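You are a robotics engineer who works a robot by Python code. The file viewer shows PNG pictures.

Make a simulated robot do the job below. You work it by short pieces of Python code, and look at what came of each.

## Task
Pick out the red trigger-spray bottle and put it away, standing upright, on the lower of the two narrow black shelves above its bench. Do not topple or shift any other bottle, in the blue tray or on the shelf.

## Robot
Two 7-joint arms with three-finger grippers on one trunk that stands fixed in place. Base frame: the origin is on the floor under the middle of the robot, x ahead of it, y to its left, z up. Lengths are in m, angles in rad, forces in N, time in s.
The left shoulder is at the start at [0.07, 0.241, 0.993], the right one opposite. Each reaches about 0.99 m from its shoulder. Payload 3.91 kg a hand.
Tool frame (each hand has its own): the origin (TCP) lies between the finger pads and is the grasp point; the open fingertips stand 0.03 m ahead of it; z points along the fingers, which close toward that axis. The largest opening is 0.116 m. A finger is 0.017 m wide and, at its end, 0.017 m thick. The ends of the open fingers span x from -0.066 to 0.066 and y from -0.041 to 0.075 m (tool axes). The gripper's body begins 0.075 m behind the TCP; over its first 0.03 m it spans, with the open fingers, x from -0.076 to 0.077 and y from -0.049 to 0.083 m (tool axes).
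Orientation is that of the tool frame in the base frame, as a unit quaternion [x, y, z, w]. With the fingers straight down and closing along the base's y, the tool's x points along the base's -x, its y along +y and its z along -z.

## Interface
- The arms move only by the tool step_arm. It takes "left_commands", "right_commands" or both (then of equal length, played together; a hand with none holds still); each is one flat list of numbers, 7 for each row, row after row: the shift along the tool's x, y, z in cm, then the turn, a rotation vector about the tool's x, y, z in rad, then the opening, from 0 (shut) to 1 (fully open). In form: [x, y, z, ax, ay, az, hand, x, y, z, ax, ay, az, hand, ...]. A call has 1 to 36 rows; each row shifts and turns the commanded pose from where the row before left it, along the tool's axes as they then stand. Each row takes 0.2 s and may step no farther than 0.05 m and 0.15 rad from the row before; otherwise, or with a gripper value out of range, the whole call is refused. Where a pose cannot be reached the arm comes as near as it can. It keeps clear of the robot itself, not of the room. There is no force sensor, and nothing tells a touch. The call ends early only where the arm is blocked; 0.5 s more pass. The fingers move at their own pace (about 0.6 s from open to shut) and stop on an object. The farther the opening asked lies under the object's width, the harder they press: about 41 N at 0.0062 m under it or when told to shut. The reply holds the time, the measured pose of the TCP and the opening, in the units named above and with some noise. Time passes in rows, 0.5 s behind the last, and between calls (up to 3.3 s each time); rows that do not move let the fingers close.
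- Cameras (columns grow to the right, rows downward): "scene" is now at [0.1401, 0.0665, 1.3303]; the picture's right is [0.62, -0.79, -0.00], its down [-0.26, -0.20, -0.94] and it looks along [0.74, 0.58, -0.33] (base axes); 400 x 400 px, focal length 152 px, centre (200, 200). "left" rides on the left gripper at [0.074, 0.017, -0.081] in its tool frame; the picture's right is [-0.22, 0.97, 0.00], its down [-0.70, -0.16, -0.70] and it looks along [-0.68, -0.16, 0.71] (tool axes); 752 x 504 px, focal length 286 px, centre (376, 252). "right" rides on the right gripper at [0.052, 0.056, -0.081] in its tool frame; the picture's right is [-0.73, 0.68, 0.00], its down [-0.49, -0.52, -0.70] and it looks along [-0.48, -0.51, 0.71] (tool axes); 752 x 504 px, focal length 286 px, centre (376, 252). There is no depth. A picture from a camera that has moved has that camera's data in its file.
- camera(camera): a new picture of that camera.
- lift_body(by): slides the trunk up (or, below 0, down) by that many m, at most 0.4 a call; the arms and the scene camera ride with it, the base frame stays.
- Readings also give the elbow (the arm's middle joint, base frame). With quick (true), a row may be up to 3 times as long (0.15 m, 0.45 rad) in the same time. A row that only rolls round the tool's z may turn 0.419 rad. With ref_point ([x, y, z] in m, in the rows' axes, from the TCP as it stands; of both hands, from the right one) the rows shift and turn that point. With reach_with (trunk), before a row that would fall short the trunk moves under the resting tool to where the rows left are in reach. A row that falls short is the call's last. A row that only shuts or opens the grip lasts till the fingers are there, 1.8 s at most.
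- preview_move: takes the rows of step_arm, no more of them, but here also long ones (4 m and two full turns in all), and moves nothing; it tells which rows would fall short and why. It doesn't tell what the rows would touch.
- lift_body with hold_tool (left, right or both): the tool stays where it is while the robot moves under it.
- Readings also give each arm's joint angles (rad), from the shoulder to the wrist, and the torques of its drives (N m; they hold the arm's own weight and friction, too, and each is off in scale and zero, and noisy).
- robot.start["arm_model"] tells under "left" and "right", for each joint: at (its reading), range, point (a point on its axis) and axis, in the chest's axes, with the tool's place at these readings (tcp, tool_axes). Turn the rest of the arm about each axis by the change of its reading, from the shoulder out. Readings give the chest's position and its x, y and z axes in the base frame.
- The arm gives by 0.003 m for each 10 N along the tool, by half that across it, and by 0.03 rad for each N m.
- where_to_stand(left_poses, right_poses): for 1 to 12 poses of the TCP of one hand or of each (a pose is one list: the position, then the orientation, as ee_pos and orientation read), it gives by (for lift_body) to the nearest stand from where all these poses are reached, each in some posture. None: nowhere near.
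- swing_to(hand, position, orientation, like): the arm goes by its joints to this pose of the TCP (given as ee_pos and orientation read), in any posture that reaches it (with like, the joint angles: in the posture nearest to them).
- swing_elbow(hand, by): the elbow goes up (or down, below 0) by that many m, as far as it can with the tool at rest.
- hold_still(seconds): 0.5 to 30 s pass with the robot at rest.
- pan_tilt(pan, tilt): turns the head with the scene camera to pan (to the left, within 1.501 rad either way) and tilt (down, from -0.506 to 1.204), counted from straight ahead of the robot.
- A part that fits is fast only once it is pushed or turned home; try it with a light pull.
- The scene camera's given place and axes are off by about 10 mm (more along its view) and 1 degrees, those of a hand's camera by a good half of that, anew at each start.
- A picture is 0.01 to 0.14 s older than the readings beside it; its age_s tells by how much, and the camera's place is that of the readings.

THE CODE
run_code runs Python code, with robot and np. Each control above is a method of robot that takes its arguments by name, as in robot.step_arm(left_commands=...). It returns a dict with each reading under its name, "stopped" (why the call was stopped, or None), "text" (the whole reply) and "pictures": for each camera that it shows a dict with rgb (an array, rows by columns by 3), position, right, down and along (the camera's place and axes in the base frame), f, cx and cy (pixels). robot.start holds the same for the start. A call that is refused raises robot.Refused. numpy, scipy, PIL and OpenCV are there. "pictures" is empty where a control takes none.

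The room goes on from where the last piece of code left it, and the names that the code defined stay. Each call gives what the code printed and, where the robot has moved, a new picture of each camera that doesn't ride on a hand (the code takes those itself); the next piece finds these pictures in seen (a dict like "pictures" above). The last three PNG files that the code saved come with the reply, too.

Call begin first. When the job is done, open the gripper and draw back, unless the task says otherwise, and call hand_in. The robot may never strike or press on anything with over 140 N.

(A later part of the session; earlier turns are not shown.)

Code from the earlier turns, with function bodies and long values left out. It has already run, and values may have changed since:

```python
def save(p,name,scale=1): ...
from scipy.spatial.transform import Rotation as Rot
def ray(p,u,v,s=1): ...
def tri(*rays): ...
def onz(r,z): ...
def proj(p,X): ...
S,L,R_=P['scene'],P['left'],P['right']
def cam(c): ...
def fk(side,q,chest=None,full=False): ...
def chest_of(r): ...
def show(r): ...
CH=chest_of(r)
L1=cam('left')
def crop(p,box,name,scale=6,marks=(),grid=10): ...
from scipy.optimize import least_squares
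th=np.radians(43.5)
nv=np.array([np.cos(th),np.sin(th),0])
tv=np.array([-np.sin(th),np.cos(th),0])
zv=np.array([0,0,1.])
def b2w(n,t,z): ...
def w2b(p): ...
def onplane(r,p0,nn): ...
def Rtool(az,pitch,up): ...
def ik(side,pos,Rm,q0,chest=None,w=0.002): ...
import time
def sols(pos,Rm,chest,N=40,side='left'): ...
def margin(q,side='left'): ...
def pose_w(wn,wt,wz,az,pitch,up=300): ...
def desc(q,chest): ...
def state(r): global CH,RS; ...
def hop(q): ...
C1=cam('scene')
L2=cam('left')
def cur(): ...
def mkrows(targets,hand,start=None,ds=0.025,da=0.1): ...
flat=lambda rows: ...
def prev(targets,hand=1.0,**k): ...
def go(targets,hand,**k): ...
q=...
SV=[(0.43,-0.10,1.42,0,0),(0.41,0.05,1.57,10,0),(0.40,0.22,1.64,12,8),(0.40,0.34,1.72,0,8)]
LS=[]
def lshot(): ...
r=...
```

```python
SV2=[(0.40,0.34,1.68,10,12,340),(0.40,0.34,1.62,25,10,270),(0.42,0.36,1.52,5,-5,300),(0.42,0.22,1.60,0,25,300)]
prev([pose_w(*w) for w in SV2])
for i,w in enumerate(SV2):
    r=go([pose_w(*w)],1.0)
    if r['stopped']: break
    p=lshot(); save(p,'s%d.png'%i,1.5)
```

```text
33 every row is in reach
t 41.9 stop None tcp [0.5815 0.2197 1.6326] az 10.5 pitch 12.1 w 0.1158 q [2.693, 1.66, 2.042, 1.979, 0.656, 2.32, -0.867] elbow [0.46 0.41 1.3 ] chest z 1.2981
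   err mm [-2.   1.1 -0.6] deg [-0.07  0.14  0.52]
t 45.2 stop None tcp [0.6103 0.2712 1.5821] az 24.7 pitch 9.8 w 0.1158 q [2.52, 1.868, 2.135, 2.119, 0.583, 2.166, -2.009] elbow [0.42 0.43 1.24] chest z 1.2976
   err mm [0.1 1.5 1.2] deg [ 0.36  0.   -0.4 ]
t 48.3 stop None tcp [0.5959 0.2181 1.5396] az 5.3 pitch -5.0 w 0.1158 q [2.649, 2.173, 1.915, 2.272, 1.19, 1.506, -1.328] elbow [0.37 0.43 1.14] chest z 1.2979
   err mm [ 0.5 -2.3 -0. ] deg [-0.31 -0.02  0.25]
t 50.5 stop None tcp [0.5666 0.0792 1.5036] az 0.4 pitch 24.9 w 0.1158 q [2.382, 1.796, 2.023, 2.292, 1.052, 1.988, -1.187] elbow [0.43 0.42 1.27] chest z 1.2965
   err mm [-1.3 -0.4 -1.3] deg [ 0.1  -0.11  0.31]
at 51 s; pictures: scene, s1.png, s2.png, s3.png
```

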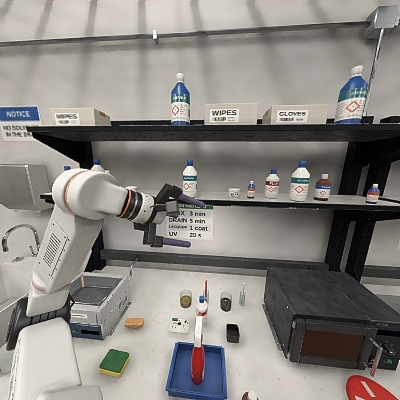

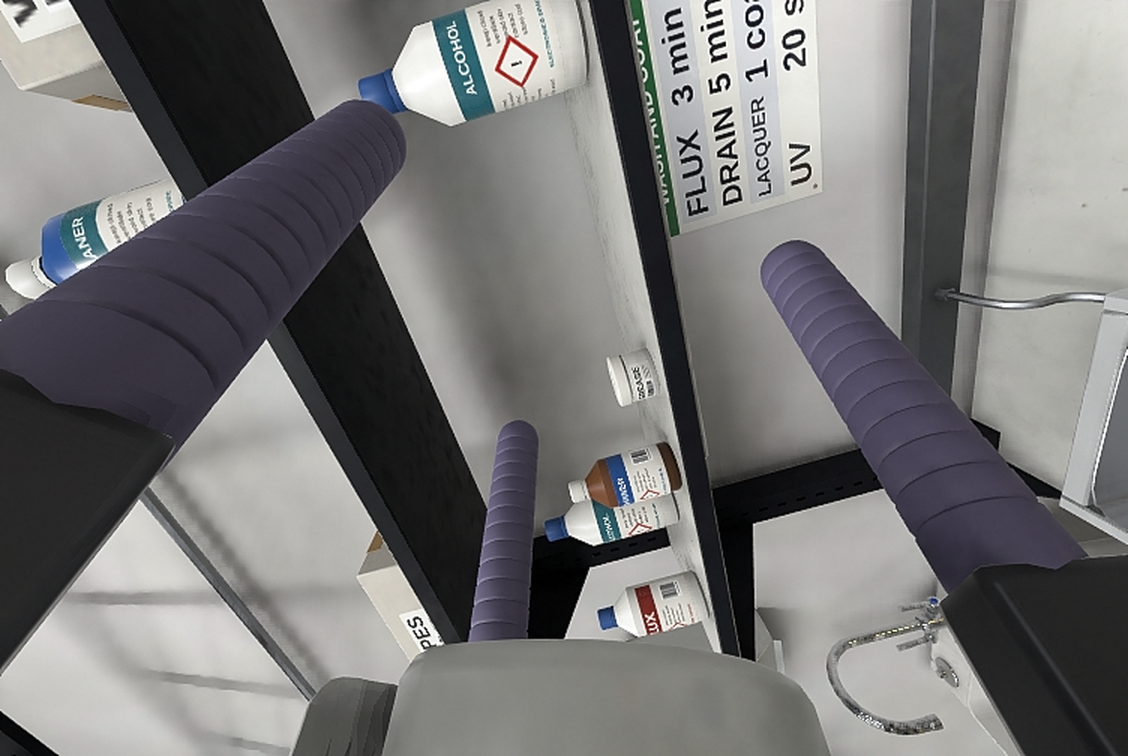

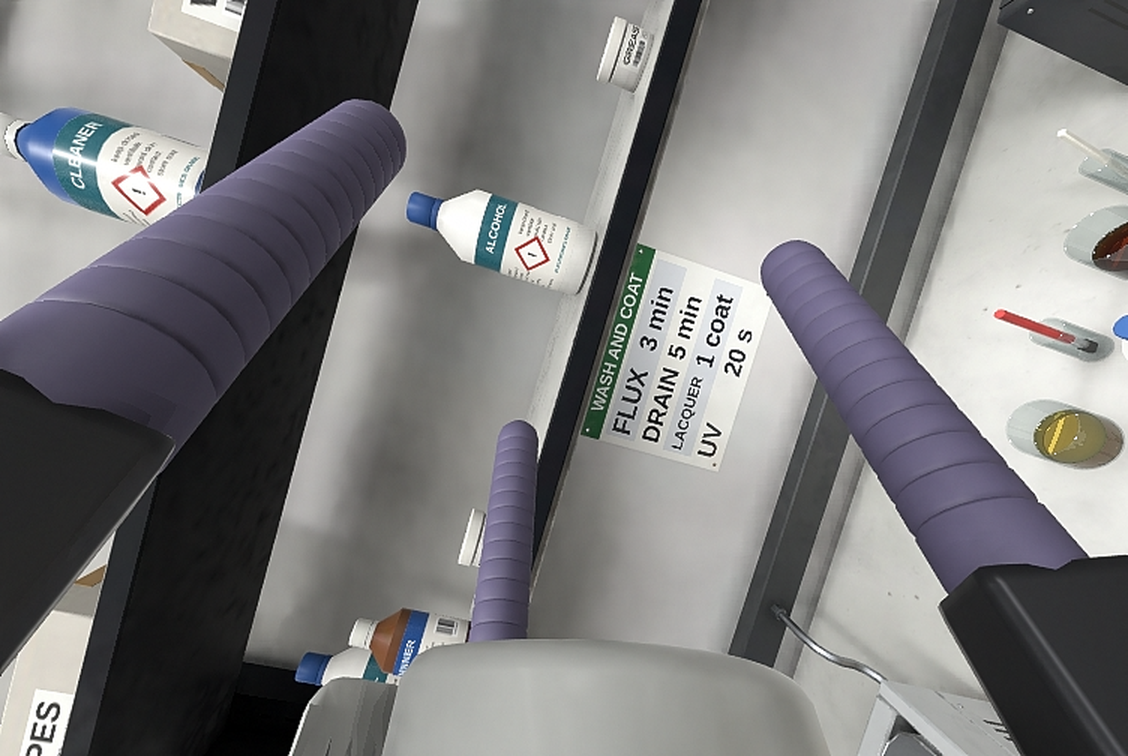

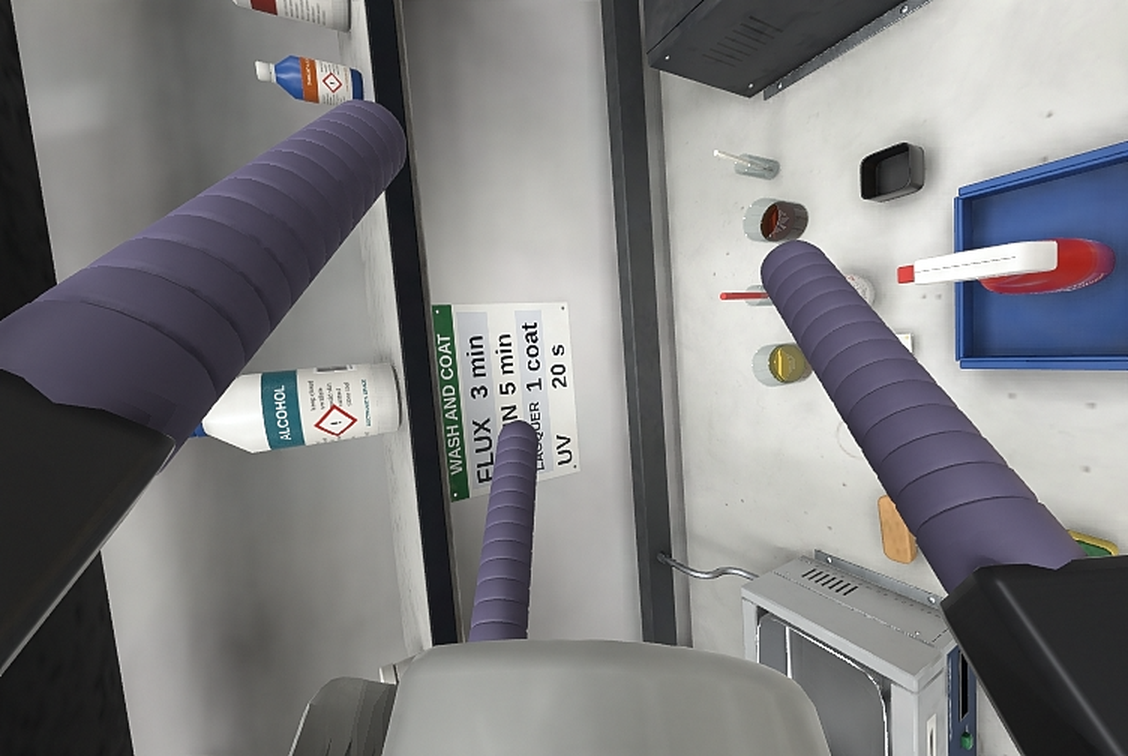

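```python
import cv2
from scipy.sparse import lil_matrix
def camR(p): 
    M=np.stack([p['right'],p['down'],p['along']],1).astype(float); U,_,Vt=np.linalg.svd(M); return U@Vt
# mask of the gripper (open)
mask=np.full((504,752),255,np.uint8)
for poly in ([(0,305),(340,90),(395,95),(415,165),(185,465),(0,690)],[(752,245),(810,230),(1095,545),(1128,545),(1128,756),(1000,756),(930,600)],[(495,410),(545,410),(540,635),(700,640),(830,690),(840,756),(280,756),(310,670),(460,630)]):
    cv2.fillPoly(mask,[(np.array(poly)/1.5).astype(np.int32)],0)
sift=cv2.SIFT_create(contrastThreshold=0.02)
def feats(p,m):
    if 'kp' in p: return
    g=cv2.cvtColor(np.asarray(p['rgb']).astype(np.uint8),cv2.COLOR_RGB2GRAY)
    g2=cv2.resize(g,None,fx=2,fy=2,interpolation=cv2.INTER_CUBIC)
    k,d=sift.detectAndCompute(g2,None if m is None else cv2.resize(m,None,fx=2,fy=2,interpolation=cv2.INTER_NEAREST))
    p['kp']=(np.array([x.pt for x in k])+0.5-0.25)/2; p['des']=d
def tracks(ims,tol=0.012):
    par={}
    def find(a):
        while par.setdefault(a,a)!=a: a=par[a]
        return a
    bf=cv2.BFMatcher()
    for i in range(len(ims)):
        for j in range(i+1,len(ims)):
            for m,n in bf.knnMatch(ims[i]['des'],ims[j]['des'],k=2):
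                if m.distance<0.7*n.distance:
                    ra=ray(ims[i],*ims[i]['kp'][m.queryIdx]);rb=ray(ims[j],*ims[j]['kp'][m.trainIdx])
                    if abs(ra[1]@rb[1])>0.9995: continue
                    X,e=tri(ra,rb); da=(X-ra[0])@ra[1]; db=(X-rb[0])@rb[1]
                    if 0.12<da<1.6 and 0.12<db<1.6 and e[0]<tol*max(da,db):
                        par[find((i,tuple(ims[i]['kp'][m.queryIdx].round(2))))]=find((j,tuple(ims[j]['kp'][m.trainIdx].round(2))))
    g={}
    for a in list(par): g.setdefault(find(a),[]).append(a)
    return [t for t in g.values() if len({a[0] for a in t})==len(t) and len(t)>=3]
def corr(p,x):
    M=camR(p); o=np.array(p['position'])+M@x[:3]; M=M@Rot.from_rotvec(x[3:6]).as_matrix()
    q=dict(p); q.update(position=o,right=M[:,0],down=M[:,1],along=M[:,2]); return q
def ba(ims,T,sp=0.0005,sa=0.0015):
    n=len(ims)
    ci=np.array([a[0] for t in T for a in t]); uv=np.array([a[1] for t in T for a in t]); pi=np.array([k for k,t in enumerate(T) for a in t])
    X0=np.array([tri(*[ray(ims[a[0]],*a[1]) for a in t])[0] for t in T])
    M0=np.array([camR(p) for p in ims]);O0=np.array([p['position'] for p in ims]);f=ims[0]['f'];c=np.array([ims[0]['cx'],ims[0]['cy']])
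    def res(x):
        m=x[:6];d=x[6:6+6*n].reshape(n,6)+m;X=x[6+6*n:].reshape(-1,3)
        O=O0+np.einsum('nij,nj->ni',M0,d[:,:3]);M=M0@Rot.from_rotvec(d[:,3:]).as_matrix()
        Y=np.einsum('nji,nj->ni',M[ci],X[pi]-O[ci])
        e=(c+f*Y[:,:2]/Y[:,2:]-uv)/0.4
        e=e/(1+(e**2).sum(1,keepdims=True)/4)**0.35
        return np.r_[e.ravel(),m/np.array([.005]*3+[.01]*3),(x[6:6+6*n].reshape(n,6)/np.array([sp]*3+[sa]*3)).ravel()]
    x0=np.r_[np.zeros(6+6*n),X0.ravel()]
    J=lil_matrix((2*len(ci)+6+6*n,len(x0)),dtype=int)
    for k in range(len(ci)):
        for rr in (2*k,2*k+1):
            J[rr,:6]=1;J[rr,6+6*ci[k]:12+6*ci[k]]=1;J[rr,6+6*n+3*pi[k]:9+6*n+3*pi[k]]=1
    for k in range(6+6*n): J[2*len(ci)+k,k]=1
    s=least_squares(res,x0,jac_sparsity=J,x_scale='jac',max_nfev=80,tr_options=dict(atol=1e-10,btol=1e-10,maxiter=400))
    e=np.linalg.norm(s.fun[:2*len(ci)].reshape(-1,2),axis=1)*0.4
    print('cost',s.cost,'median px',np.median(e),'per image',np.bincount(ci,minlength=n))
    return s.x[:6],s.x[6:6+6*n].reshape(n,6),s.x[6+6*n:].reshape(-1,3)
ims=LS+[L,L1]
for p in ims: feats(p,mask)
t0=time.time();T=tracks(ims);print(len(T),time.time()-t0)
MX,DX,XP=ba(ims,T);print(MX[:3]*1000,np.degrees(MX[3:]),time.time()-t0)
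print((DX*np.array([1000]*3+[57.3]*3)).round(2))
```

```text
409 39.092905044555664
cost 1214.1358118651644 median px 0.15620544743867326 per image [ 73  80 211 259 172 140 157 264 203  10  46]
[ 1.3754  3.019  -7.2628] [ 0.1884 -0.4468  0.0604] 47.800220012664795
[[-0.1  -0.17  0.19  0.04 -0.05 -0.04]
 [ 0.01  0.13 -0.01  0.03 -0.01  0.02]
 [ 0.06  0.16 -0.02 -0.07  0.01 -0.  ]
 [-0.6   0.14 -0.66 -0.01  0.01 -0.08]
 [ 0.56 -0.13  0.13 -0.03  0.03  0.03]
 [ 0.41 -0.08 -0.5  -0.03 -0.03  0.02]
 [ 0.11 -0.18  0.23 -0.04  0.03  0.05]
 [-0.12  0.37  0.41  0.01  0.1  -0.06]
 [-0.08 -0.01  0.21  0.04  0.01  0.01]
 [-0.05 -0.12 -0.03  0.08  0.01  0.  ]
 [-0.2  -0.08 -0.03 -0.01 -0.1   0.05]]
at 51 s; pictures: none, as the robot has not moved
```

```python
CI=[corr(p,MX+d) for p,d in zip(ims,DX)]
from scipy.ndimage import map_coordinates
def gray(p): return np.asarray(p['rgb']).astype(float).mean(2)
def fitline(obs,x0,free_th=True):
    def res(x):
        a=x[2] if free_th else th
        n_=np.array([np.cos(a),np.sin(a),0]);t_=np.array([-np.sin(a),np.cos(a),0])
        p0=b2w(x[0],0.2,x[1]);out=[]
        for i,u,v in obs:
            o,d=ray(CI[i],u,v);N=np.cross(p0-o,t_);N/=np.linalg.norm(N);out.append(286*(N@d))
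        return np.array(out)
    s=least_squares(res,x0,loss='soft_l1',f_scale=0.4);return s.x,s.fun
def edgepts(x,idx,ts,sign,win=3.0):
    a=x[2];t_=np.array([-np.sin(a),np.cos(a),0]);obs=[]
    for i in idx:
        g=gray(CI[i])
        for t in ts:
            X=b2w(x[0],0.2,x[1])+t_*(t-0.2)
            if (X-CI[i]['position'])@CI[i]['along']<0.05: continue
            u=proj(CI[i],X);u2=proj(CI[i],X+0.01*t_);u3=proj(CI[i],X+0.01*zv)
            if not(6<u[0]<745 and 6<u[1]<497) or mask[int(u[1]),int(u[0])]==0: continue
            d=(u2-u)/np.linalg.norm(u2-u);nn=np.array([-d[1],d[0]]);nn*=np.sign(nn@(u3-u))
            s=np.arange(-win,win+.01,0.1)
            prof=np.mean([map_coordinates(g,[u[1]+s*nn[1]+k*d[1]-.5,u[0]+s*nn[0]+k*d[0]-.5],order=3) for k in (-2,0,2)],0)
            gr=np.gradient(prof)*sign;k=gr.argmax()
            if 3<k<len(s)-4 and gr[k]>0.5: obs.append((i,*(u+s[k]*nn)))
    return obs
man=[(2,668,0),(2,540,510),(3,645,0),(3,530,615),(4,683,0),(4,611,638),(6,589,0),(6,722,655),(7,673,0),(8,365,0),(8,431,644)]
x,e=fitline([(i,u/1.5,v/1.5) for i,u,v in man],[0.75,1.47,th]);print(x,np.degrees(x[2]),e.round(1))
for it in range(2):
    ob=edgepts(x,[2,3,4,5,6,7,8],np.arange(-0.2,0.5,0.04),+1)
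    x,e=fitline(ob,x);print('lower top front',x,np.degrees(x[2]),len(ob),np.median(abs(e)))
LOW=x
# upper shelf: front top edge, front bottom edge, rear bottom edge
for nm,man in (('up front top',[(2,216,0),(2,133,750),(3,172,100),(3,171,700),(4,340,0),(4,255,700),(6,68,0),(6,440,640),(7,248,0),(7,80,700)]),
               ('up front bottom',[(2,250,0),(2,157,750),(3,213,0),(3,198,700),(4,368,0),(4,277,700),(6,93,0),(7,275,0),(7,112,700)]),
               ('up rear bottom',[(2,381,0),(2,259,750),(3,326,0),(3,284,670),(4,412,0),(4,331,675),(6,262,0),(6,480,500),(7,418,0),(7,245,660)]),
               ('low front bottom',[(2,697,0),(3,671,0),(3,545,635),(4,703,0),(4,630,640),(6,625,0),(7,703,0),(8,397,0),(8,455,642)])):
    x,e=fitline([(i,u/1.5,v/1.5) for i,u,v in man],[0.75,1.7,th]);print(nm,x,np.degrees(x[2]),e.round(1))
def T3(*obs):
    X,e=tri(*[ray(CI[i],u,v,1.5) for i,u,v in obs]);return w2b(X).round(4),e
print('alcohol cap',T3((2,361,459),(3,387,291),(4,472,305),(7,409,206)))
print('left jar top',T3((4,561,586),(6,615,381)))
print('right jar top',T3((2,539,278),(3,559,92),(4,603,147)))
```

```text
[0.8866 1.4984 0.7837] 44.90228151071219 [-0.2 -0.   0.2 -0.8  0.1  0.1 -0.2  0.1  0.5 -0.3  0.6]
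lower top front [0.8882 1.4981 0.7829] 44.85882025932703 86 0.0408130339024309
lower top front [0.8881 1.4982 0.783 ] 44.86439060627151 85 0.013085615691328533
up front top [0.8878 1.8385 0.7788] 44.62416724323458 [ 0.3 -0.2 -0.2  0.3 -0.1  0.   0.2  1.8 -0.3 -0.8]
up front bottom [0.886  1.8163 0.7794] 44.656075349082315 [-0.2 -0.  -1.4  0.2 -0.3  2.3  3.   0.4 -2.5]
up rear bottom [1.1545 1.8134 0.7797] 44.67522044595047 [ 0.  -0.3 -0.   0.2 -0.  -0.  -0.1  2.2  0.  -0.4]
low front bottom [0.8906 1.4719 0.7804] 44.714338096198325 [-0.1  0.9 -0.2 -0.1 -0.  -0.1  0.  -1.1  1.9]
alcohol cap (array([0.9437, 0.1237, 1.6895]), [0.0011, 0.0008, 0.0017, 0.0012])
left jar top (array([0.9407, 0.4453, 1.5429]), [0.0008, 0.0008])
right jar top (array([ 0.981 , -0.1097,  1.5447]), [0.0007, 0.0002, 0.0005])
at 51 s; pictures: none, as the robot has not moved
```

```python
SV3=[(0.45,0.0,1.50,0,30,300),(0.46,-0.12,1.30,10,35,300),(0.38,-0.13,1.17,15,20,300)]
q=np.array(RS['left_joint angles'])
for w in SV3:
    q,e=ik('left',*pose_w(*w),q); print(round(e,4),desc(q,CH))
prev([pose_w(*w) for w in SV3])
for i,w in enumerate(SV3):
    r=go([pose_w(*w)],1.0)
    if r['stopped']: break
    p=lshot(); save(p,'s%d.png'%i,1.5)
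```

```text
0.0 q [ 2.05  1.46  1.77  2.41  0.76  1.64 -0.57] elbow [0.51 0.35 1.34] wrist [ 0.45 -0.    1.5 ] tcp [ 0.59 -0.13  1.39] | world tcp [0.52 0.31 1.39]
0.0 q [ 1.67  1.2   1.48  2.37  0.15  1.64 -0.08] elbow [0.57 0.26 1.31] wrist [ 0.46 -0.12  1.3 ] tcp [ 0.61 -0.22  1.17] | world tcp [0.6  0.26 1.17]
0.0 q [ 1.5   1.    1.23  2.42 -0.62  2.    0.13] elbow [0.58 0.19 1.27] wrist [ 0.38 -0.13  1.17] tcp [ 0.57 -0.23  1.09] | world tcp [0.57 0.22 1.09]
24 every row is in reach
t 53.5 stop None tcp [ 0.5914 -0.131   1.3851] az -0.3 pitch 29.9 w 0.1158 q [2.18, 1.482, 1.646, 2.419, 0.784, 1.621, -0.564] elbow [0.5  0.36 1.34] chest z 1.2965
   err mm [ 0.1  3.1 -2.4] deg [-0.27 -0.07 -0.16]
t 56.6 stop None tcp [ 0.6138 -0.2214  1.1747] az 10.3 pitch 35.0 w 0.1158 q [1.768, 1.199, 1.384, 2.384, 0.169, 1.632, -0.051] elbow [0.56 0.26 1.33] chest z 1.2981
   err mm [0.1 0.3 3.8] deg [0.25 0.03 0.12]
t 58.5 stop None tcp [ 0.5678 -0.2313  1.0926] az 14.6 pitch 20.1 w 0.1158 q [1.613, 0.995, 1.108, 2.431, -0.588, 1.974, 0.206] elbow [0.58 0.19 1.3 ] chest z 1.2981
   err mm [ 2.  -0.4 -0.4] deg [-0.06  0.05 -0.4 ]
at 59 s; pictures: scene, s0.png, s1.png, s2.png
```

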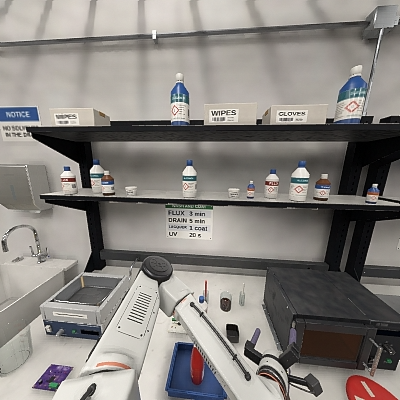

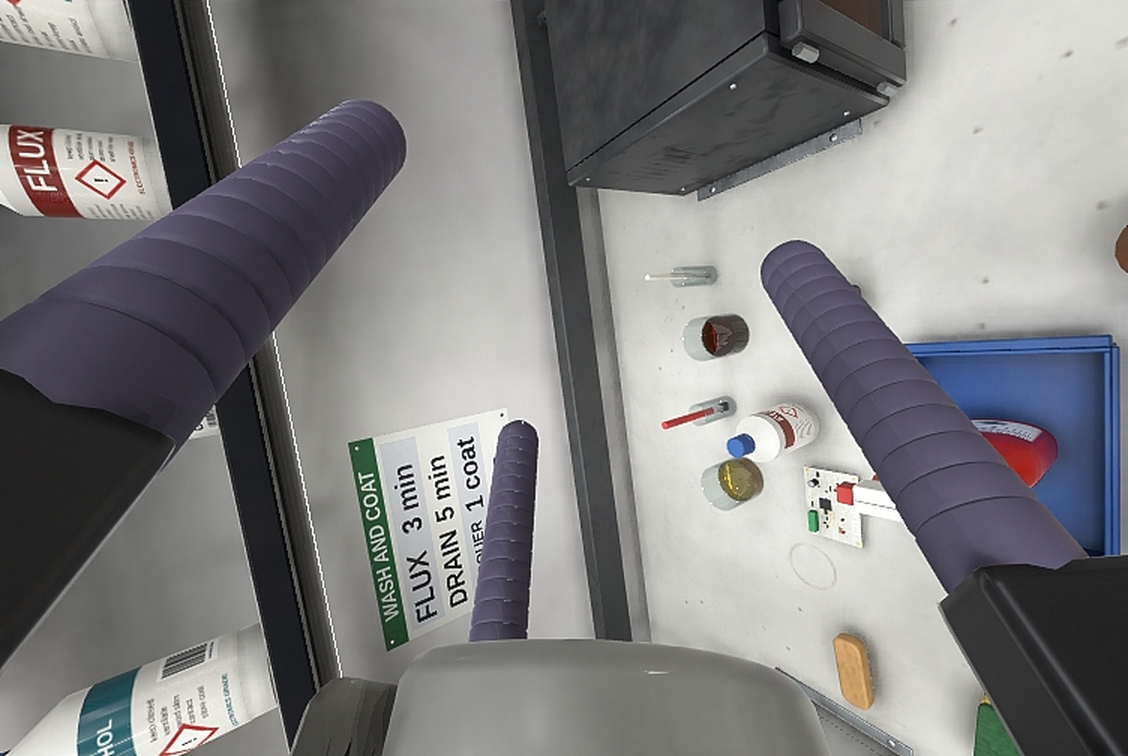

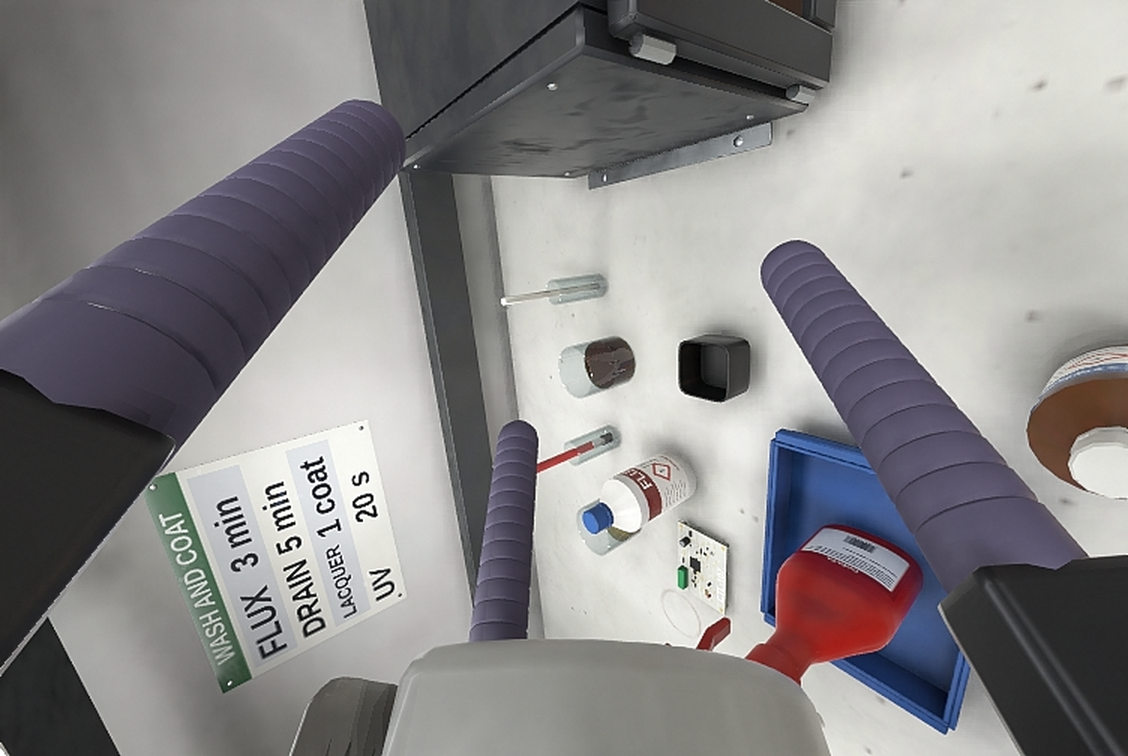

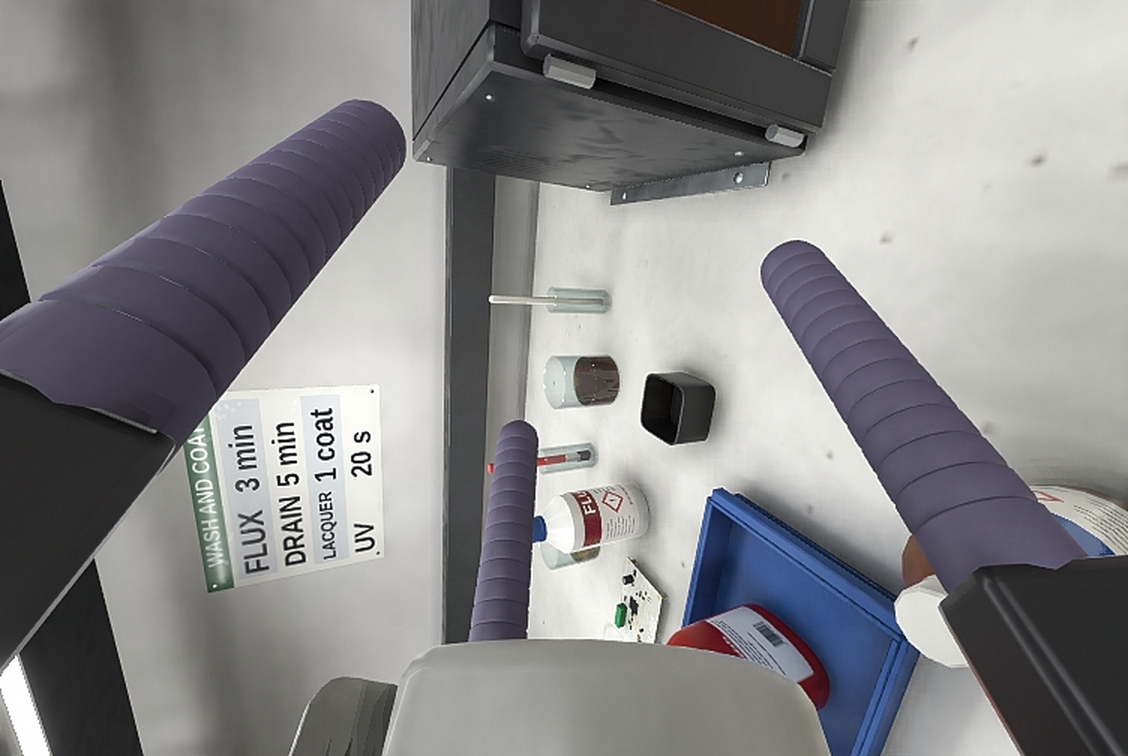

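```python
for p in LS[9:]: CI.append(corr(p,MX))
print(len(CI))  # 10 = L1, 11,12,13 the new ones
print('brown cap',T3((10,706,173),(12,1113,465),(13,935,620)))
print('tray BR top',T3((10,549,263),(12,780,430),(13,720,489),(8,960,188)))
print('tray BL top',T3((10,600,371),(12,761,612),(8,956,361)))
print('tray FL top',T3((10,698,343),(12,956,728)))
print('tray FR top',T3((10,669,219),(11,1112,336)))
print('speck',T3((10,591,218),(12,1033,316),(11,980,327),(13,985,428)))
print('speck2',T3((10,581,182),(12,907,174),(13,886,238),(11,1035,131)))
print('speck3',T3((10,552,324),(12,755,519),(13,718,454)))
print('nozzle top',T3((10,602,424),(8,899,274),(11,838,494)))
print('barcode',T3((10,624,289),(12,859,544),(13,768,633),(11,1021,431)))
print('flux cap',T3((10,484,408),(12,592,521),(11,736,447)))
crop(CI[8],(590,80,752,260),'c1.png',6)
crop(CI[12],(460,270,660,500),'c2.png',5)
```

```text
14
brown cap (array([ 0.512 , -0.1499,  0.9691]), [0.001, 0.0008, 0.0005])
tray BR top (array([ 0.6955, -0.0735,  0.871 ]), [0.0066, 0.0022, 0.0035, 0.0019])
tray BL top (array([0.6939, 0.1338, 0.8762]), [0.0009, 0.001, 0.0002])
tray FL top (array([0.5387, 0.1533, 0.8505]), [0.0013, 0.0013])
tray FR top (array([ 0.5448, -0.0798,  0.8918]), [0.0005, 0.0005])
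speck (array([ 0.5913, -0.1462,  0.8699]), [0.0536, 0.0586, 0.0666, 0.0609])
speck2 (array([ 0.5767, -0.2442,  1.0218]), [0.0541, 0.0266, 0.046, 0.0173])
speck3 (array([ 0.6734, -0.0767,  0.9565]), [0.0428, 0.0353, 0.0683])
nozzle top (array([0.6723, 0.0325, 1.0701]), [0.002, 0.0007, 0.0014])
barcode (array([0.6156, 0.0098, 0.8666]), [0.0035, 0.0063, 0.0059, 0.0155])
flux cap (array([0.8332, 0.0404, 0.9869]), [0.0016, 0.0016, 0.0005])
at 59 s; pictures: c1.png, c2.png
```

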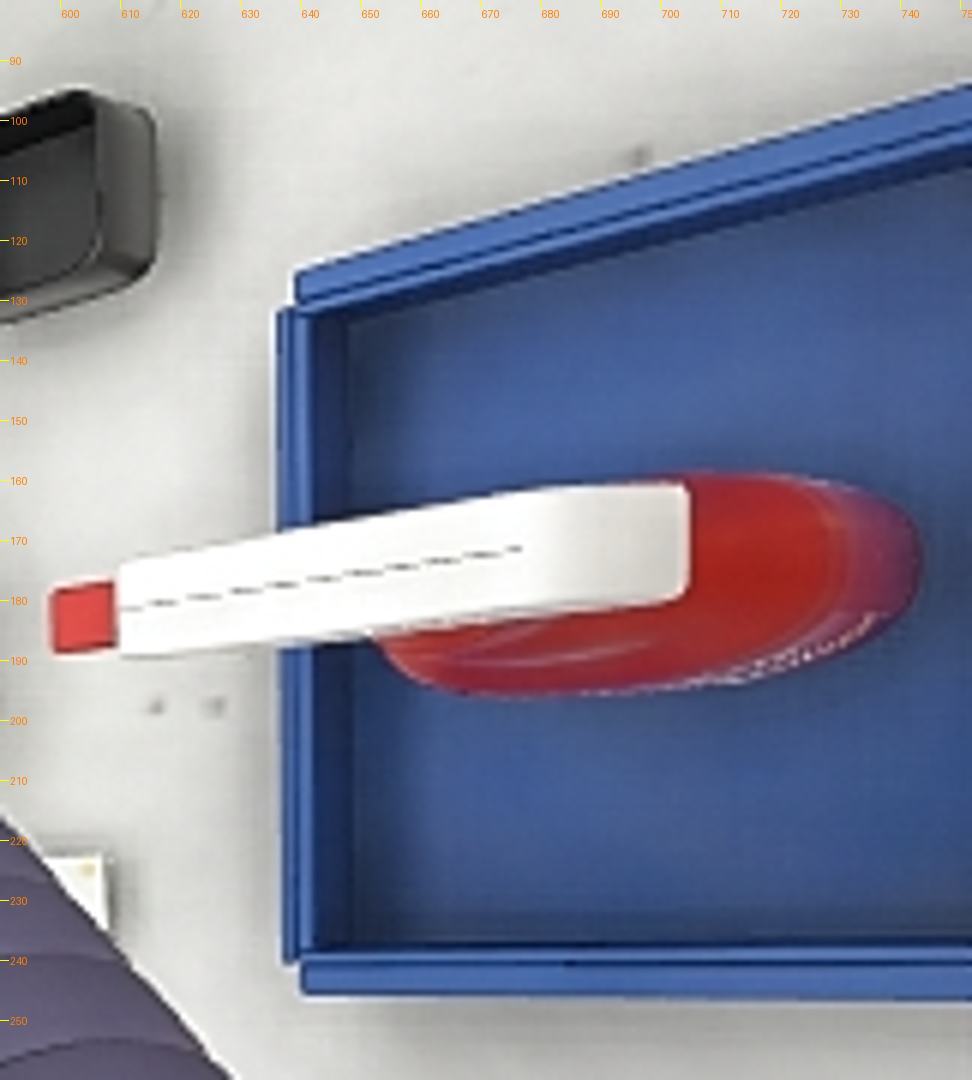

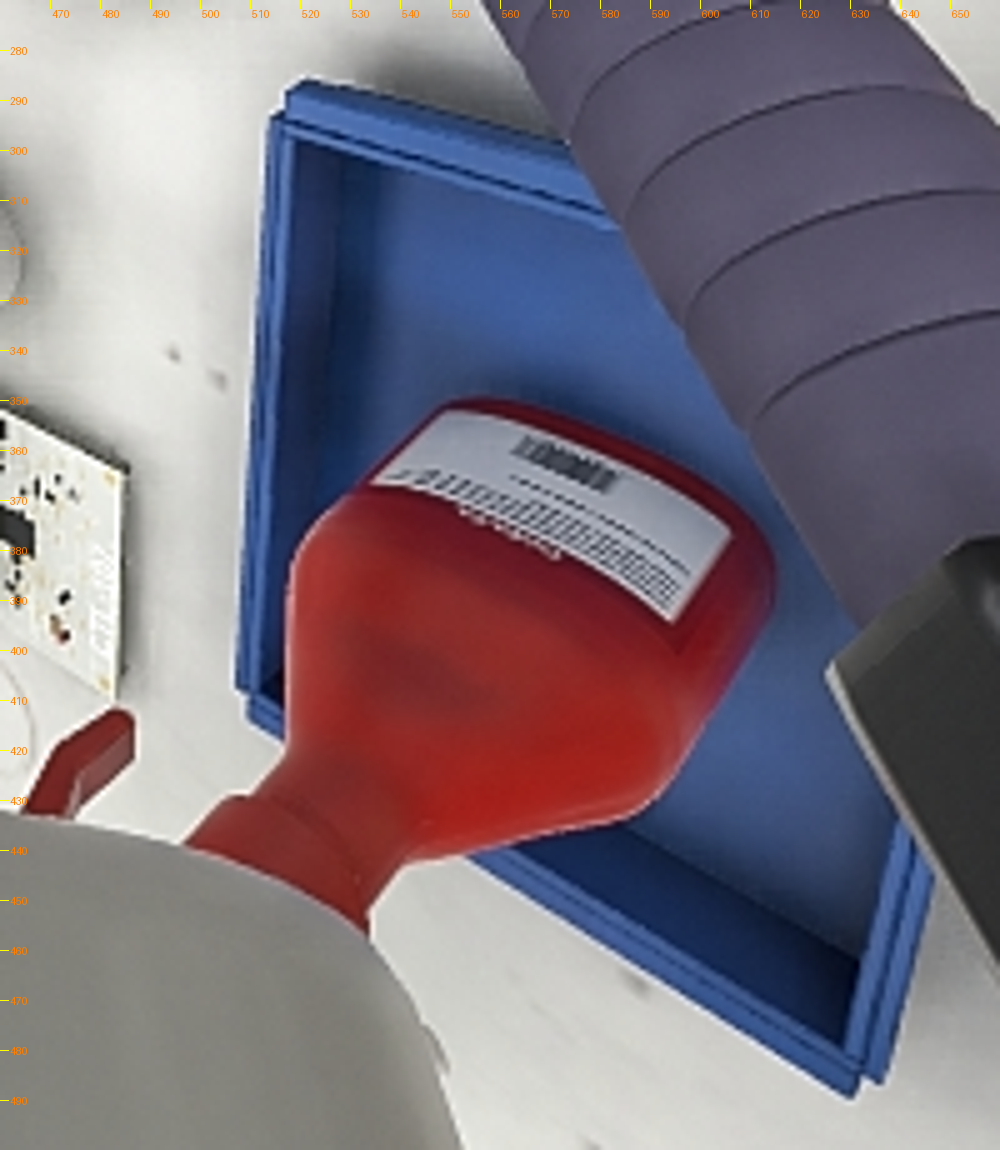

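```python
def gsph(hand):
    r_=0.058*hand+0.0085;S=[]
    for a in (90,210,330):
        c,s=np.cos(np.radians(a)),np.sin(np.radians(a))
        for z in np.linspace(-0.075,0.0215,12): S.append((r_*c,r_*s,z,0.0087))
        for z in (-0.083,-0.097):
            for rr in (r_+0.006,r_-0.01,0.04):
                for k in (-0.006,0.006): S.append((rr*c-k*s,rr*s+k*c,z,0.0125))
    for a in range(0,360,30):
        for z in np.arange(-0.087,-0.2,-0.02): S.append((0.038*np.cos(np.radians(a)),0.038*np.sin(np.radians(a)),z,0.013))
    S.append((0.082,0.019,-0.092,0.034));S.append((0,0,-0.225,0.075))
    return np.array(S)
def boxd(Pn,lo,hi):
    return np.linalg.norm(np.maximum(0,np.maximum(np.array(lo)-Pn,Pn-np.array(hi))),axis=1)
def cyld(Pn,c,r_,z0,z1):
    return np.hypot(np.maximum(0,np.hypot(Pn[:,0]-c[0],Pn[:,1]-c[1])-r_),np.maximum(0,np.maximum(z0-Pn[:,2],Pn[:,2]-z1)))
Bm=np.stack([nv,tv,zv])
def clear(p,A,hand,red=True):
    S=gsph(hand);Pn=(p+S[:,:3]@A.T)@Bm.T;R0=S[:,3];o={}
    o['brown']=np.minimum(cyld(Pn,(0.512,-0.15),0.031,0.8,0.945),cyld(Pn,(0.512,-0.15),0.014,0.8,0.97))
    o['rim']=np.minimum.reduce([boxd(Pn,(0.533,-0.085,0.8),(0.545,0.14,0.877)),boxd(Pn,(0.533,-0.085,0.8),(0.70,-0.07,0.877)),boxd(Pn,(0.533,0.125,0.8),(0.70,0.14,0.877)),boxd(Pn,(0.685,-0.085,0.8),(0.70,0.14,0.877))])
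    o['bench']=boxd(Pn,(0.45,-1,0.7),(1.2,1,0.845))
    if red: o['red']=np.minimum.reduce([boxd(Pn,(0.578,0.008,0.8),(0.66,0.052,0.96)),cyld(Pn,(0.618,0.03),0.02,0.8,1.03),boxd(Pn,(0.577,0.016,1.02),(0.675,0.044,1.075))])
    return {k:round(float((v-R0).min()),3) for k,v in o.items()}
def check(targets,hand,q=None,red=True,n=4,start=None):
    q=np.array(RS['left_joint angles']) if q is None else q
    p,A=cur() if start is None else start
    for p1,A1 in targets:
        rv=Rot.from_matrix(A.T@A1).as_rotvec()
        for i in range(1,n+1):
            pi=p+(p1-p)*i/n;Ai=A@Rot.from_rotvec(rv*i/n).as_matrix()
            q,e=ik('left',pi,Ai,q);pts=fk('left',q,full=True)[2]
            print(round(e,4),q.round(2),'el',w2b(pts[3]).round(2),'tcp',w2b(pi).round(3),clear(pi,Ai,hand,red))
        print();p,A=p1,A1
    return q
PATH=[(0.31,-0.09,1.08,18,0),(0.30,-0.04,1.045,28,4),(0.305,0.005,1.012,38,13),(0.315,0.018,1.005,42,17)]
check([pose_w(*w) for w in PATH],1.0)
prev([pose_w(*w) for w in PATH]);
```

```text
0.0 [ 1.6   0.95  1.03  2.44 -0.8   2.13  0.18] el [0.59 0.17 1.29] tcp [ 0.554 -0.22   1.089] {'brown': 0.088, 'rim': 0.209, 'bench': 0.175, 'red': 0.138}
0.0 [ 1.58  0.91  0.96  2.46 -1.04  2.31  0.11] el [0.59 0.15 1.28] tcp [ 0.54  -0.209  1.086] {'brown': 0.079, 'rim': 0.2, 'bench': 0.172, 'red': 0.134}
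0.0 [ 1.52  0.87  0.92  2.46 -1.33  2.53 -0.03] el [0.59 0.14 1.27] tcp [ 0.527 -0.198  1.083] {'brown': 0.072, 'rim': 0.192, 'bench': 0.168, 'red': 0.133}
0.0 [ 1.34  0.89  1.01  2.45 -1.67  2.68 -0.26] el [0.58 0.15 1.22] tcp [ 0.513 -0.187  1.08 ] {'brown': 0.065, 'rim': 0.185, 'bench': 0.159, 'red': 0.136}

0.0 [ 1.26  0.93  1.05  2.45 -1.76  2.74 -0.32] el [0.58 0.17 1.21] tcp [ 0.514 -0.165  1.067] {'brown': 0.043, 'rim': 0.167, 'bench': 0.148, 'red': 0.116}
0.0 [ 1.17  0.97  1.08  2.46 -1.84  2.79 -0.36] el [0.57 0.19 1.19] tcp [ 0.515 -0.143  1.055] {'brown': 0.021, 'rim': 0.144, 'bench': 0.137, 'red': 0.096}
0.0 [ 1.09  1.01  1.12  2.46 -1.92  2.83 -0.4 ] el [0.56 0.21 1.18] tcp [ 0.515 -0.122  1.042] {'brown': 0.005, 'rim': 0.121, 'bench': 0.126, 'red': 0.075}
0.0 [ 0.98  1.05  1.18  2.47 -1.97  2.84 -0.42] el [0.55 0.23 1.17] tcp [ 0.516 -0.1    1.029] {'brown': -0.006, 'rim': 0.098, 'bench': 0.115, 'red': 0.053}

0.0 [ 0.92  1.08  1.21  2.46 -1.96  2.84 -0.38] el [0.54 0.25 1.17] tcp [ 0.518 -0.079  1.012] {'brown': 0.001, 'rim': 0.073, 'bench': 0.099, 'red': 0.035}
0.0 [ 0.86  1.11  1.23  2.46 -1.94  2.84 -0.33] el [0.54 0.26 1.17] tcp [ 0.52  -0.058  0.995] {'brown': 0.019, 'rim': 0.051, 'bench': 0.082, 'red': 0.03}
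0.0 [ 0.83  1.14  1.23  2.45 -1.9   2.84 -0.28] el [0.53 0.27 1.17] tcp [ 0.521 -0.037  0.978] {'brown': 0.04, 'rim': 0.033, 'bench': 0.064, 'red': 0.021}
0.0 [ 0.83  1.16  1.2   2.44 -1.85  2.84 -0.21] el [0.53 0.28 1.17] tcp [ 0.523 -0.016  0.961] {'brown': 0.059, 'rim': 0.015, 'bench': 0.047, 'red': 0.019}

0.0 [ 0.84  1.17  1.18  2.44 -1.81  2.83 -0.17] el [0.53 0.28 1.17] tcp [ 0.525 -0.009  0.956] {'brown': 0.057, 'rim': 0.009, 'bench': 0.041, 'red': 0.019}
0.0 [ 0.86  1.18  1.16  2.43 -1.77  2.82 -0.12] el [0.53 0.28 1.18] tcp [ 0.527 -0.002  0.95 ] {'brown': 0.055, 'rim': 0.004, 'bench': 0.035, 'red': 0.02}
0.0 [ 0.88  1.19  1.14  2.43 -1.72  2.79 -0.08] el [0.53 0.29 1.18] tcp [0.528 0.005 0.945] {'brown': 0.054, 'rim': -0.002, 'bench': 0.03, 'red': 0.023}
0.0 [ 0.89  1.2   1.12  2.43 -1.67  2.77 -0.02] el [0.53 0.29 1.18] tcp [0.53  0.012 0.939] {'brown': 0.053, 'rim': -0.008, 'bench': 0.024, 'red': 0.028}

16 every row is in reach
at 59 s; pictures: scene
```

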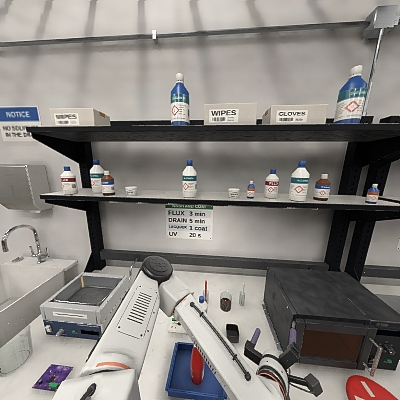

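```python
PATH=[(0.38,-0.13,1.17,15,15,0),(0.31,-0.09,1.08,18,0,0),(0.30,-0.03,1.045,26,0,0),(0.30,0.02,1.005,40,8,0)]
check([pose_w(*w) for w in PATH],0.0,n=3)
prev([pose_w(*w) for w in PATH],0.0);
```

```text
0.0 [ 1.54  1.01  1.18  2.42 -0.64  1.97  0.51] el [0.58 0.19 1.28] tcp [ 0.569 -0.232  1.099] {'brown': 0.11, 'rim': 0.225, 'bench': 0.233, 'red': 0.175}
0.0 [ 1.47  1.02  1.25  2.42 -0.69  1.99  0.82] el [0.58 0.19 1.27] tcp [ 0.57  -0.233  1.105] {'brown': 0.114, 'rim': 0.226, 'bench': 0.236, 'red': 0.178}
0.0 [ 1.4   1.02  1.32  2.42 -0.75  2.03  1.11] el [0.58 0.2  1.25] tcp [ 0.571 -0.234  1.112] {'brown': 0.115, 'rim': 0.229, 'bench': 0.239, 'red': 0.182}

0.0 [ 1.36  1.    1.24  2.45 -1.01  2.19  1.06] el [0.58 0.19 1.24] tcp [ 0.552 -0.218  1.101] {'brown': 0.098, 'rim': 0.21, 'bench': 0.221, 'red': 0.173}
0.0 [ 1.28  0.97  1.19  2.46 -1.31  2.36  0.96] el [0.58 0.18 1.22] tcp [ 0.532 -0.202  1.091] {'brown': 0.085, 'rim': 0.195, 'bench': 0.202, 'red': 0.168}
0.0 [ 1.13  0.95  1.22  2.45 -1.63  2.51  0.81] el [0.57 0.18 1.19] tcp [ 0.513 -0.187  1.08 ] {'brown': 0.078, 'rim': 0.182, 'bench': 0.185, 'red': 0.169}

0.0 [ 1.06  1.    1.22  2.46 -1.75  2.57  0.77] el [0.56 0.21 1.18] tcp [ 0.514 -0.157  1.068] {'brown': 0.077, 'rim': 0.168, 'bench': 0.173, 'red': 0.153}
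0.0 [ 0.98  1.04  1.24  2.47 -1.86  2.63  0.73] el [0.55 0.23 1.17] tcp [ 0.514 -0.127  1.057] {'brown': 0.072, 'rim': 0.157, 'bench': 0.162, 'red': 0.14}
0.0 [ 0.89  1.09  1.26  2.48 -1.96  2.69  0.71] el [0.54 0.25 1.17] tcp [ 0.515 -0.098  1.045] {'brown': 0.07, 'rim': 0.148, 'bench': 0.15, 'red': 0.114}

0.0 [ 0.78  1.13  1.3   2.47 -2.04  2.78  0.68] el [0.53 0.27 1.16] tcp [ 0.517 -0.063  1.021] {'brown': 0.073, 'rim': 0.127, 'bench': 0.13, 'red': 0.079}
0.0 [ 0.66  1.17  1.38  2.46 -2.08  2.84  0.68] el [0.52 0.3  1.16] tcp [ 0.52  -0.028  0.997] {'brown': 0.088, 'rim': 0.102, 'bench': 0.111, 'red': 0.049}
0.0 [ 0.5   1.21  1.49  2.44 -2.05  2.84  0.74] el [0.5  0.32 1.16] tcp [0.522 0.006 0.974] {'brown': 0.104, 'rim': 0.078, 'bench': 0.091, 'red': 0.027}

25 every row is in reach
at 59 s; pictures: scene
```

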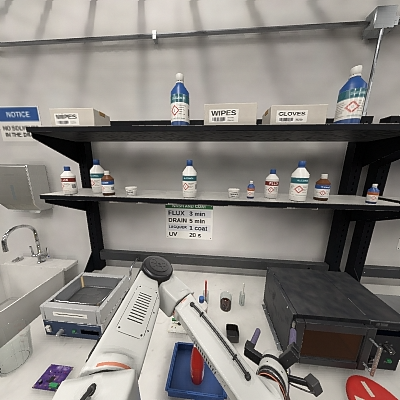

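```python
r=go([pose_w(*w) for w in PATH[:2]],0.0)
r=robot.swing_elbow(hand='left',by=-0.06); state(r); print(r['text'][-300:])
robot.pan_tilt(pan=0.8,tilt=0.9)
p=lshot(); save(p,'s0.png',1.5)
D1=cam('scene'); save(D1,'d1.png',2.5)
```

```text
t 62.4 stop None tcp [ 0.5121 -0.1871  1.0794] az 18.0 pitch 0.0 w 0.0081 q [1.203, 0.929, 1.143, 2.454, -1.674, 2.594, 0.785] elbow [0.57 0.18 1.2 ] chest z 1.2984
   err mm [-0.9 -0.3 -0.6] deg [-0.24 -0.04 -0.01]
t 64.0 stop None tcp [ 0.511  -0.1877  1.0794] az 18.0 pitch 0.1 w 0.0081 q [0.812, 0.981, 1.532, 2.452, -1.616, 2.311, 0.815] elbow [0.54 0.22 1.13] chest z 1.2989
right_joint torques: [21.13, 1.2, 2.55, -9.54, 0.12, 0.27, -0.09]
right_elbow: [0.2772, -0.2561, 1.6073]
trunk travel left (down, up): [-0.836, 0.004]
chest position: [0.0034, 0.0012, 1.2989]
chest axes: [[1.0, 0.0, -0.0033], [0.0, 1.0, -0.0007], [0.0033, 0.0007, 1.0]]
head pan, tilt: [0.852, 0.202]
at 67 s; pictures: scene, s0.png, d1.png
```

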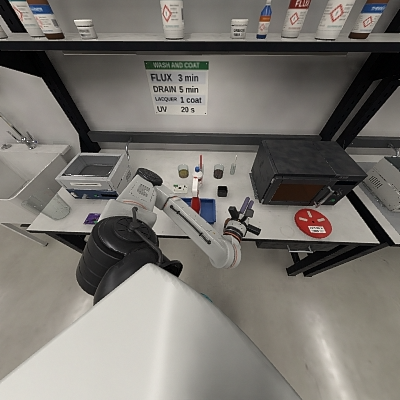

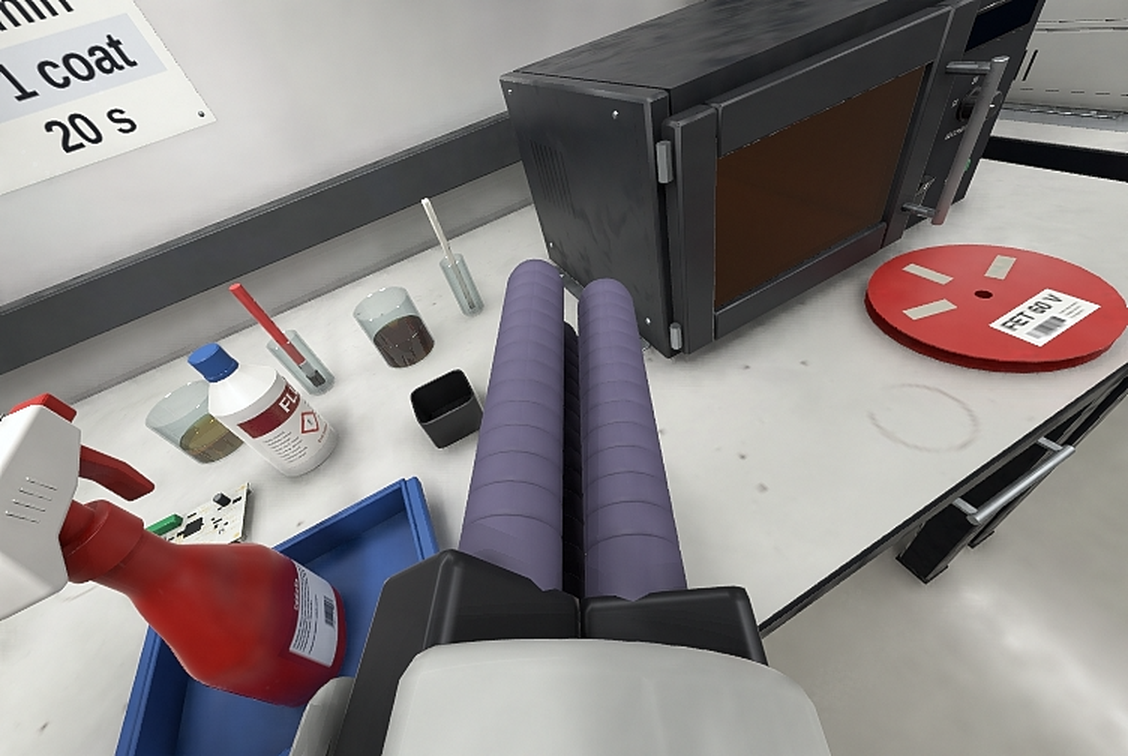

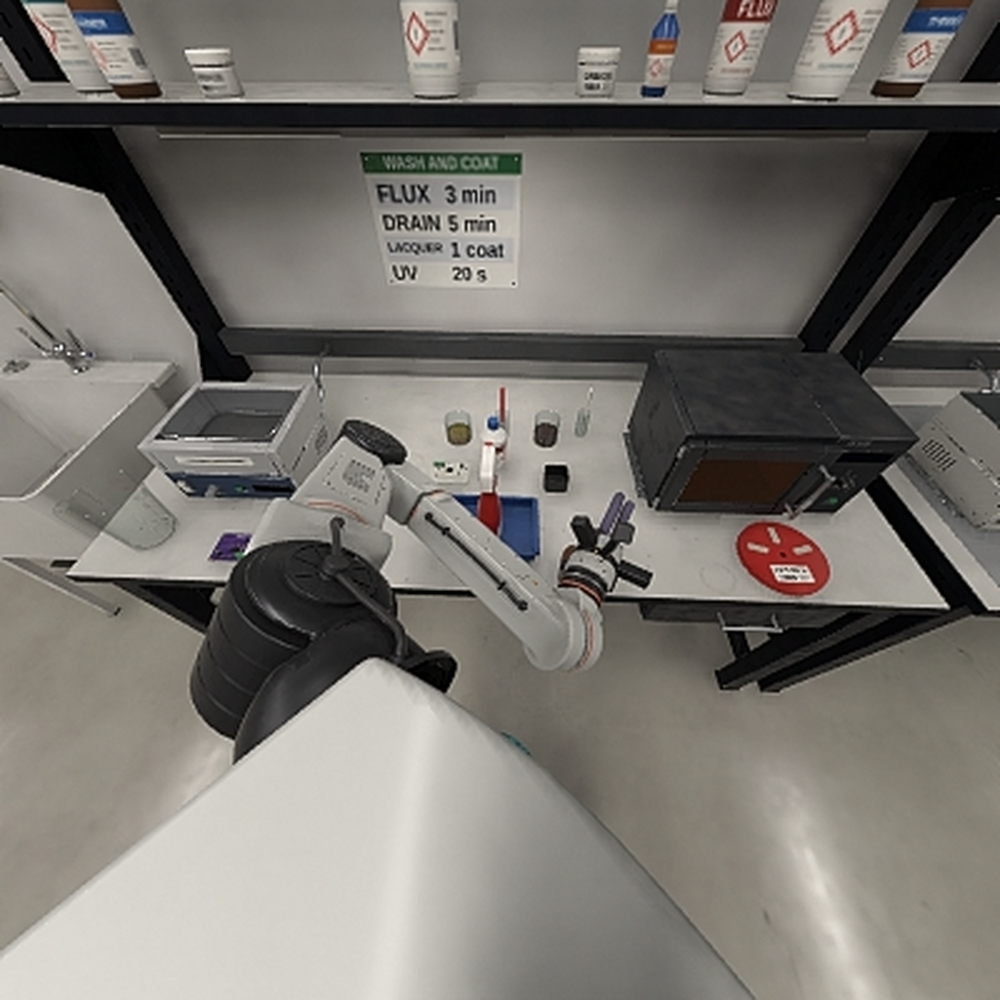

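```python
r=go([pose_w(0.30,-0.03,1.045,26,0,0),pose_w(0.295,0.028,1.0,42,5,0)],0.0,ds=0.02)
print(clear(*cur(),1.0))
r=robot.step_arm(left_commands=[0,0,0,0,0,0,1.0]); state(r)
p=lshot(); save(p,'s0.png',1.5)
D2=cam('scene'); crop(D2,(130,150,270,290),'d1.png',7)
```

```text
t 72.3 stop None tcp [0.5194 0.0207 0.9802] az 42.1 pitch 5.0 w 0.0081 q [0.075, 1.196, 1.902, 2.436, -2.091, 2.704, 0.768] elbow [0.46 0.35 1.14] chest z 1.299
   err mm [ 0.4 -1.4 -0.2] deg [0.12 0.17 0.12]
{'brown': 0.073, 'rim': 0.035, 'bench': 0.067, 'red': 0.023}
t 73.3 stop None tcp [0.5197 0.0201 0.9797] az 42.0 pitch 4.7 w 0.1158 q [0.077, 1.194, 1.901, 2.433, -2.094, 2.704, 0.768] elbow [0.46 0.35 1.14] chest z 1.2992
at 74 s; pictures: scene, s0.png, d1.png
```

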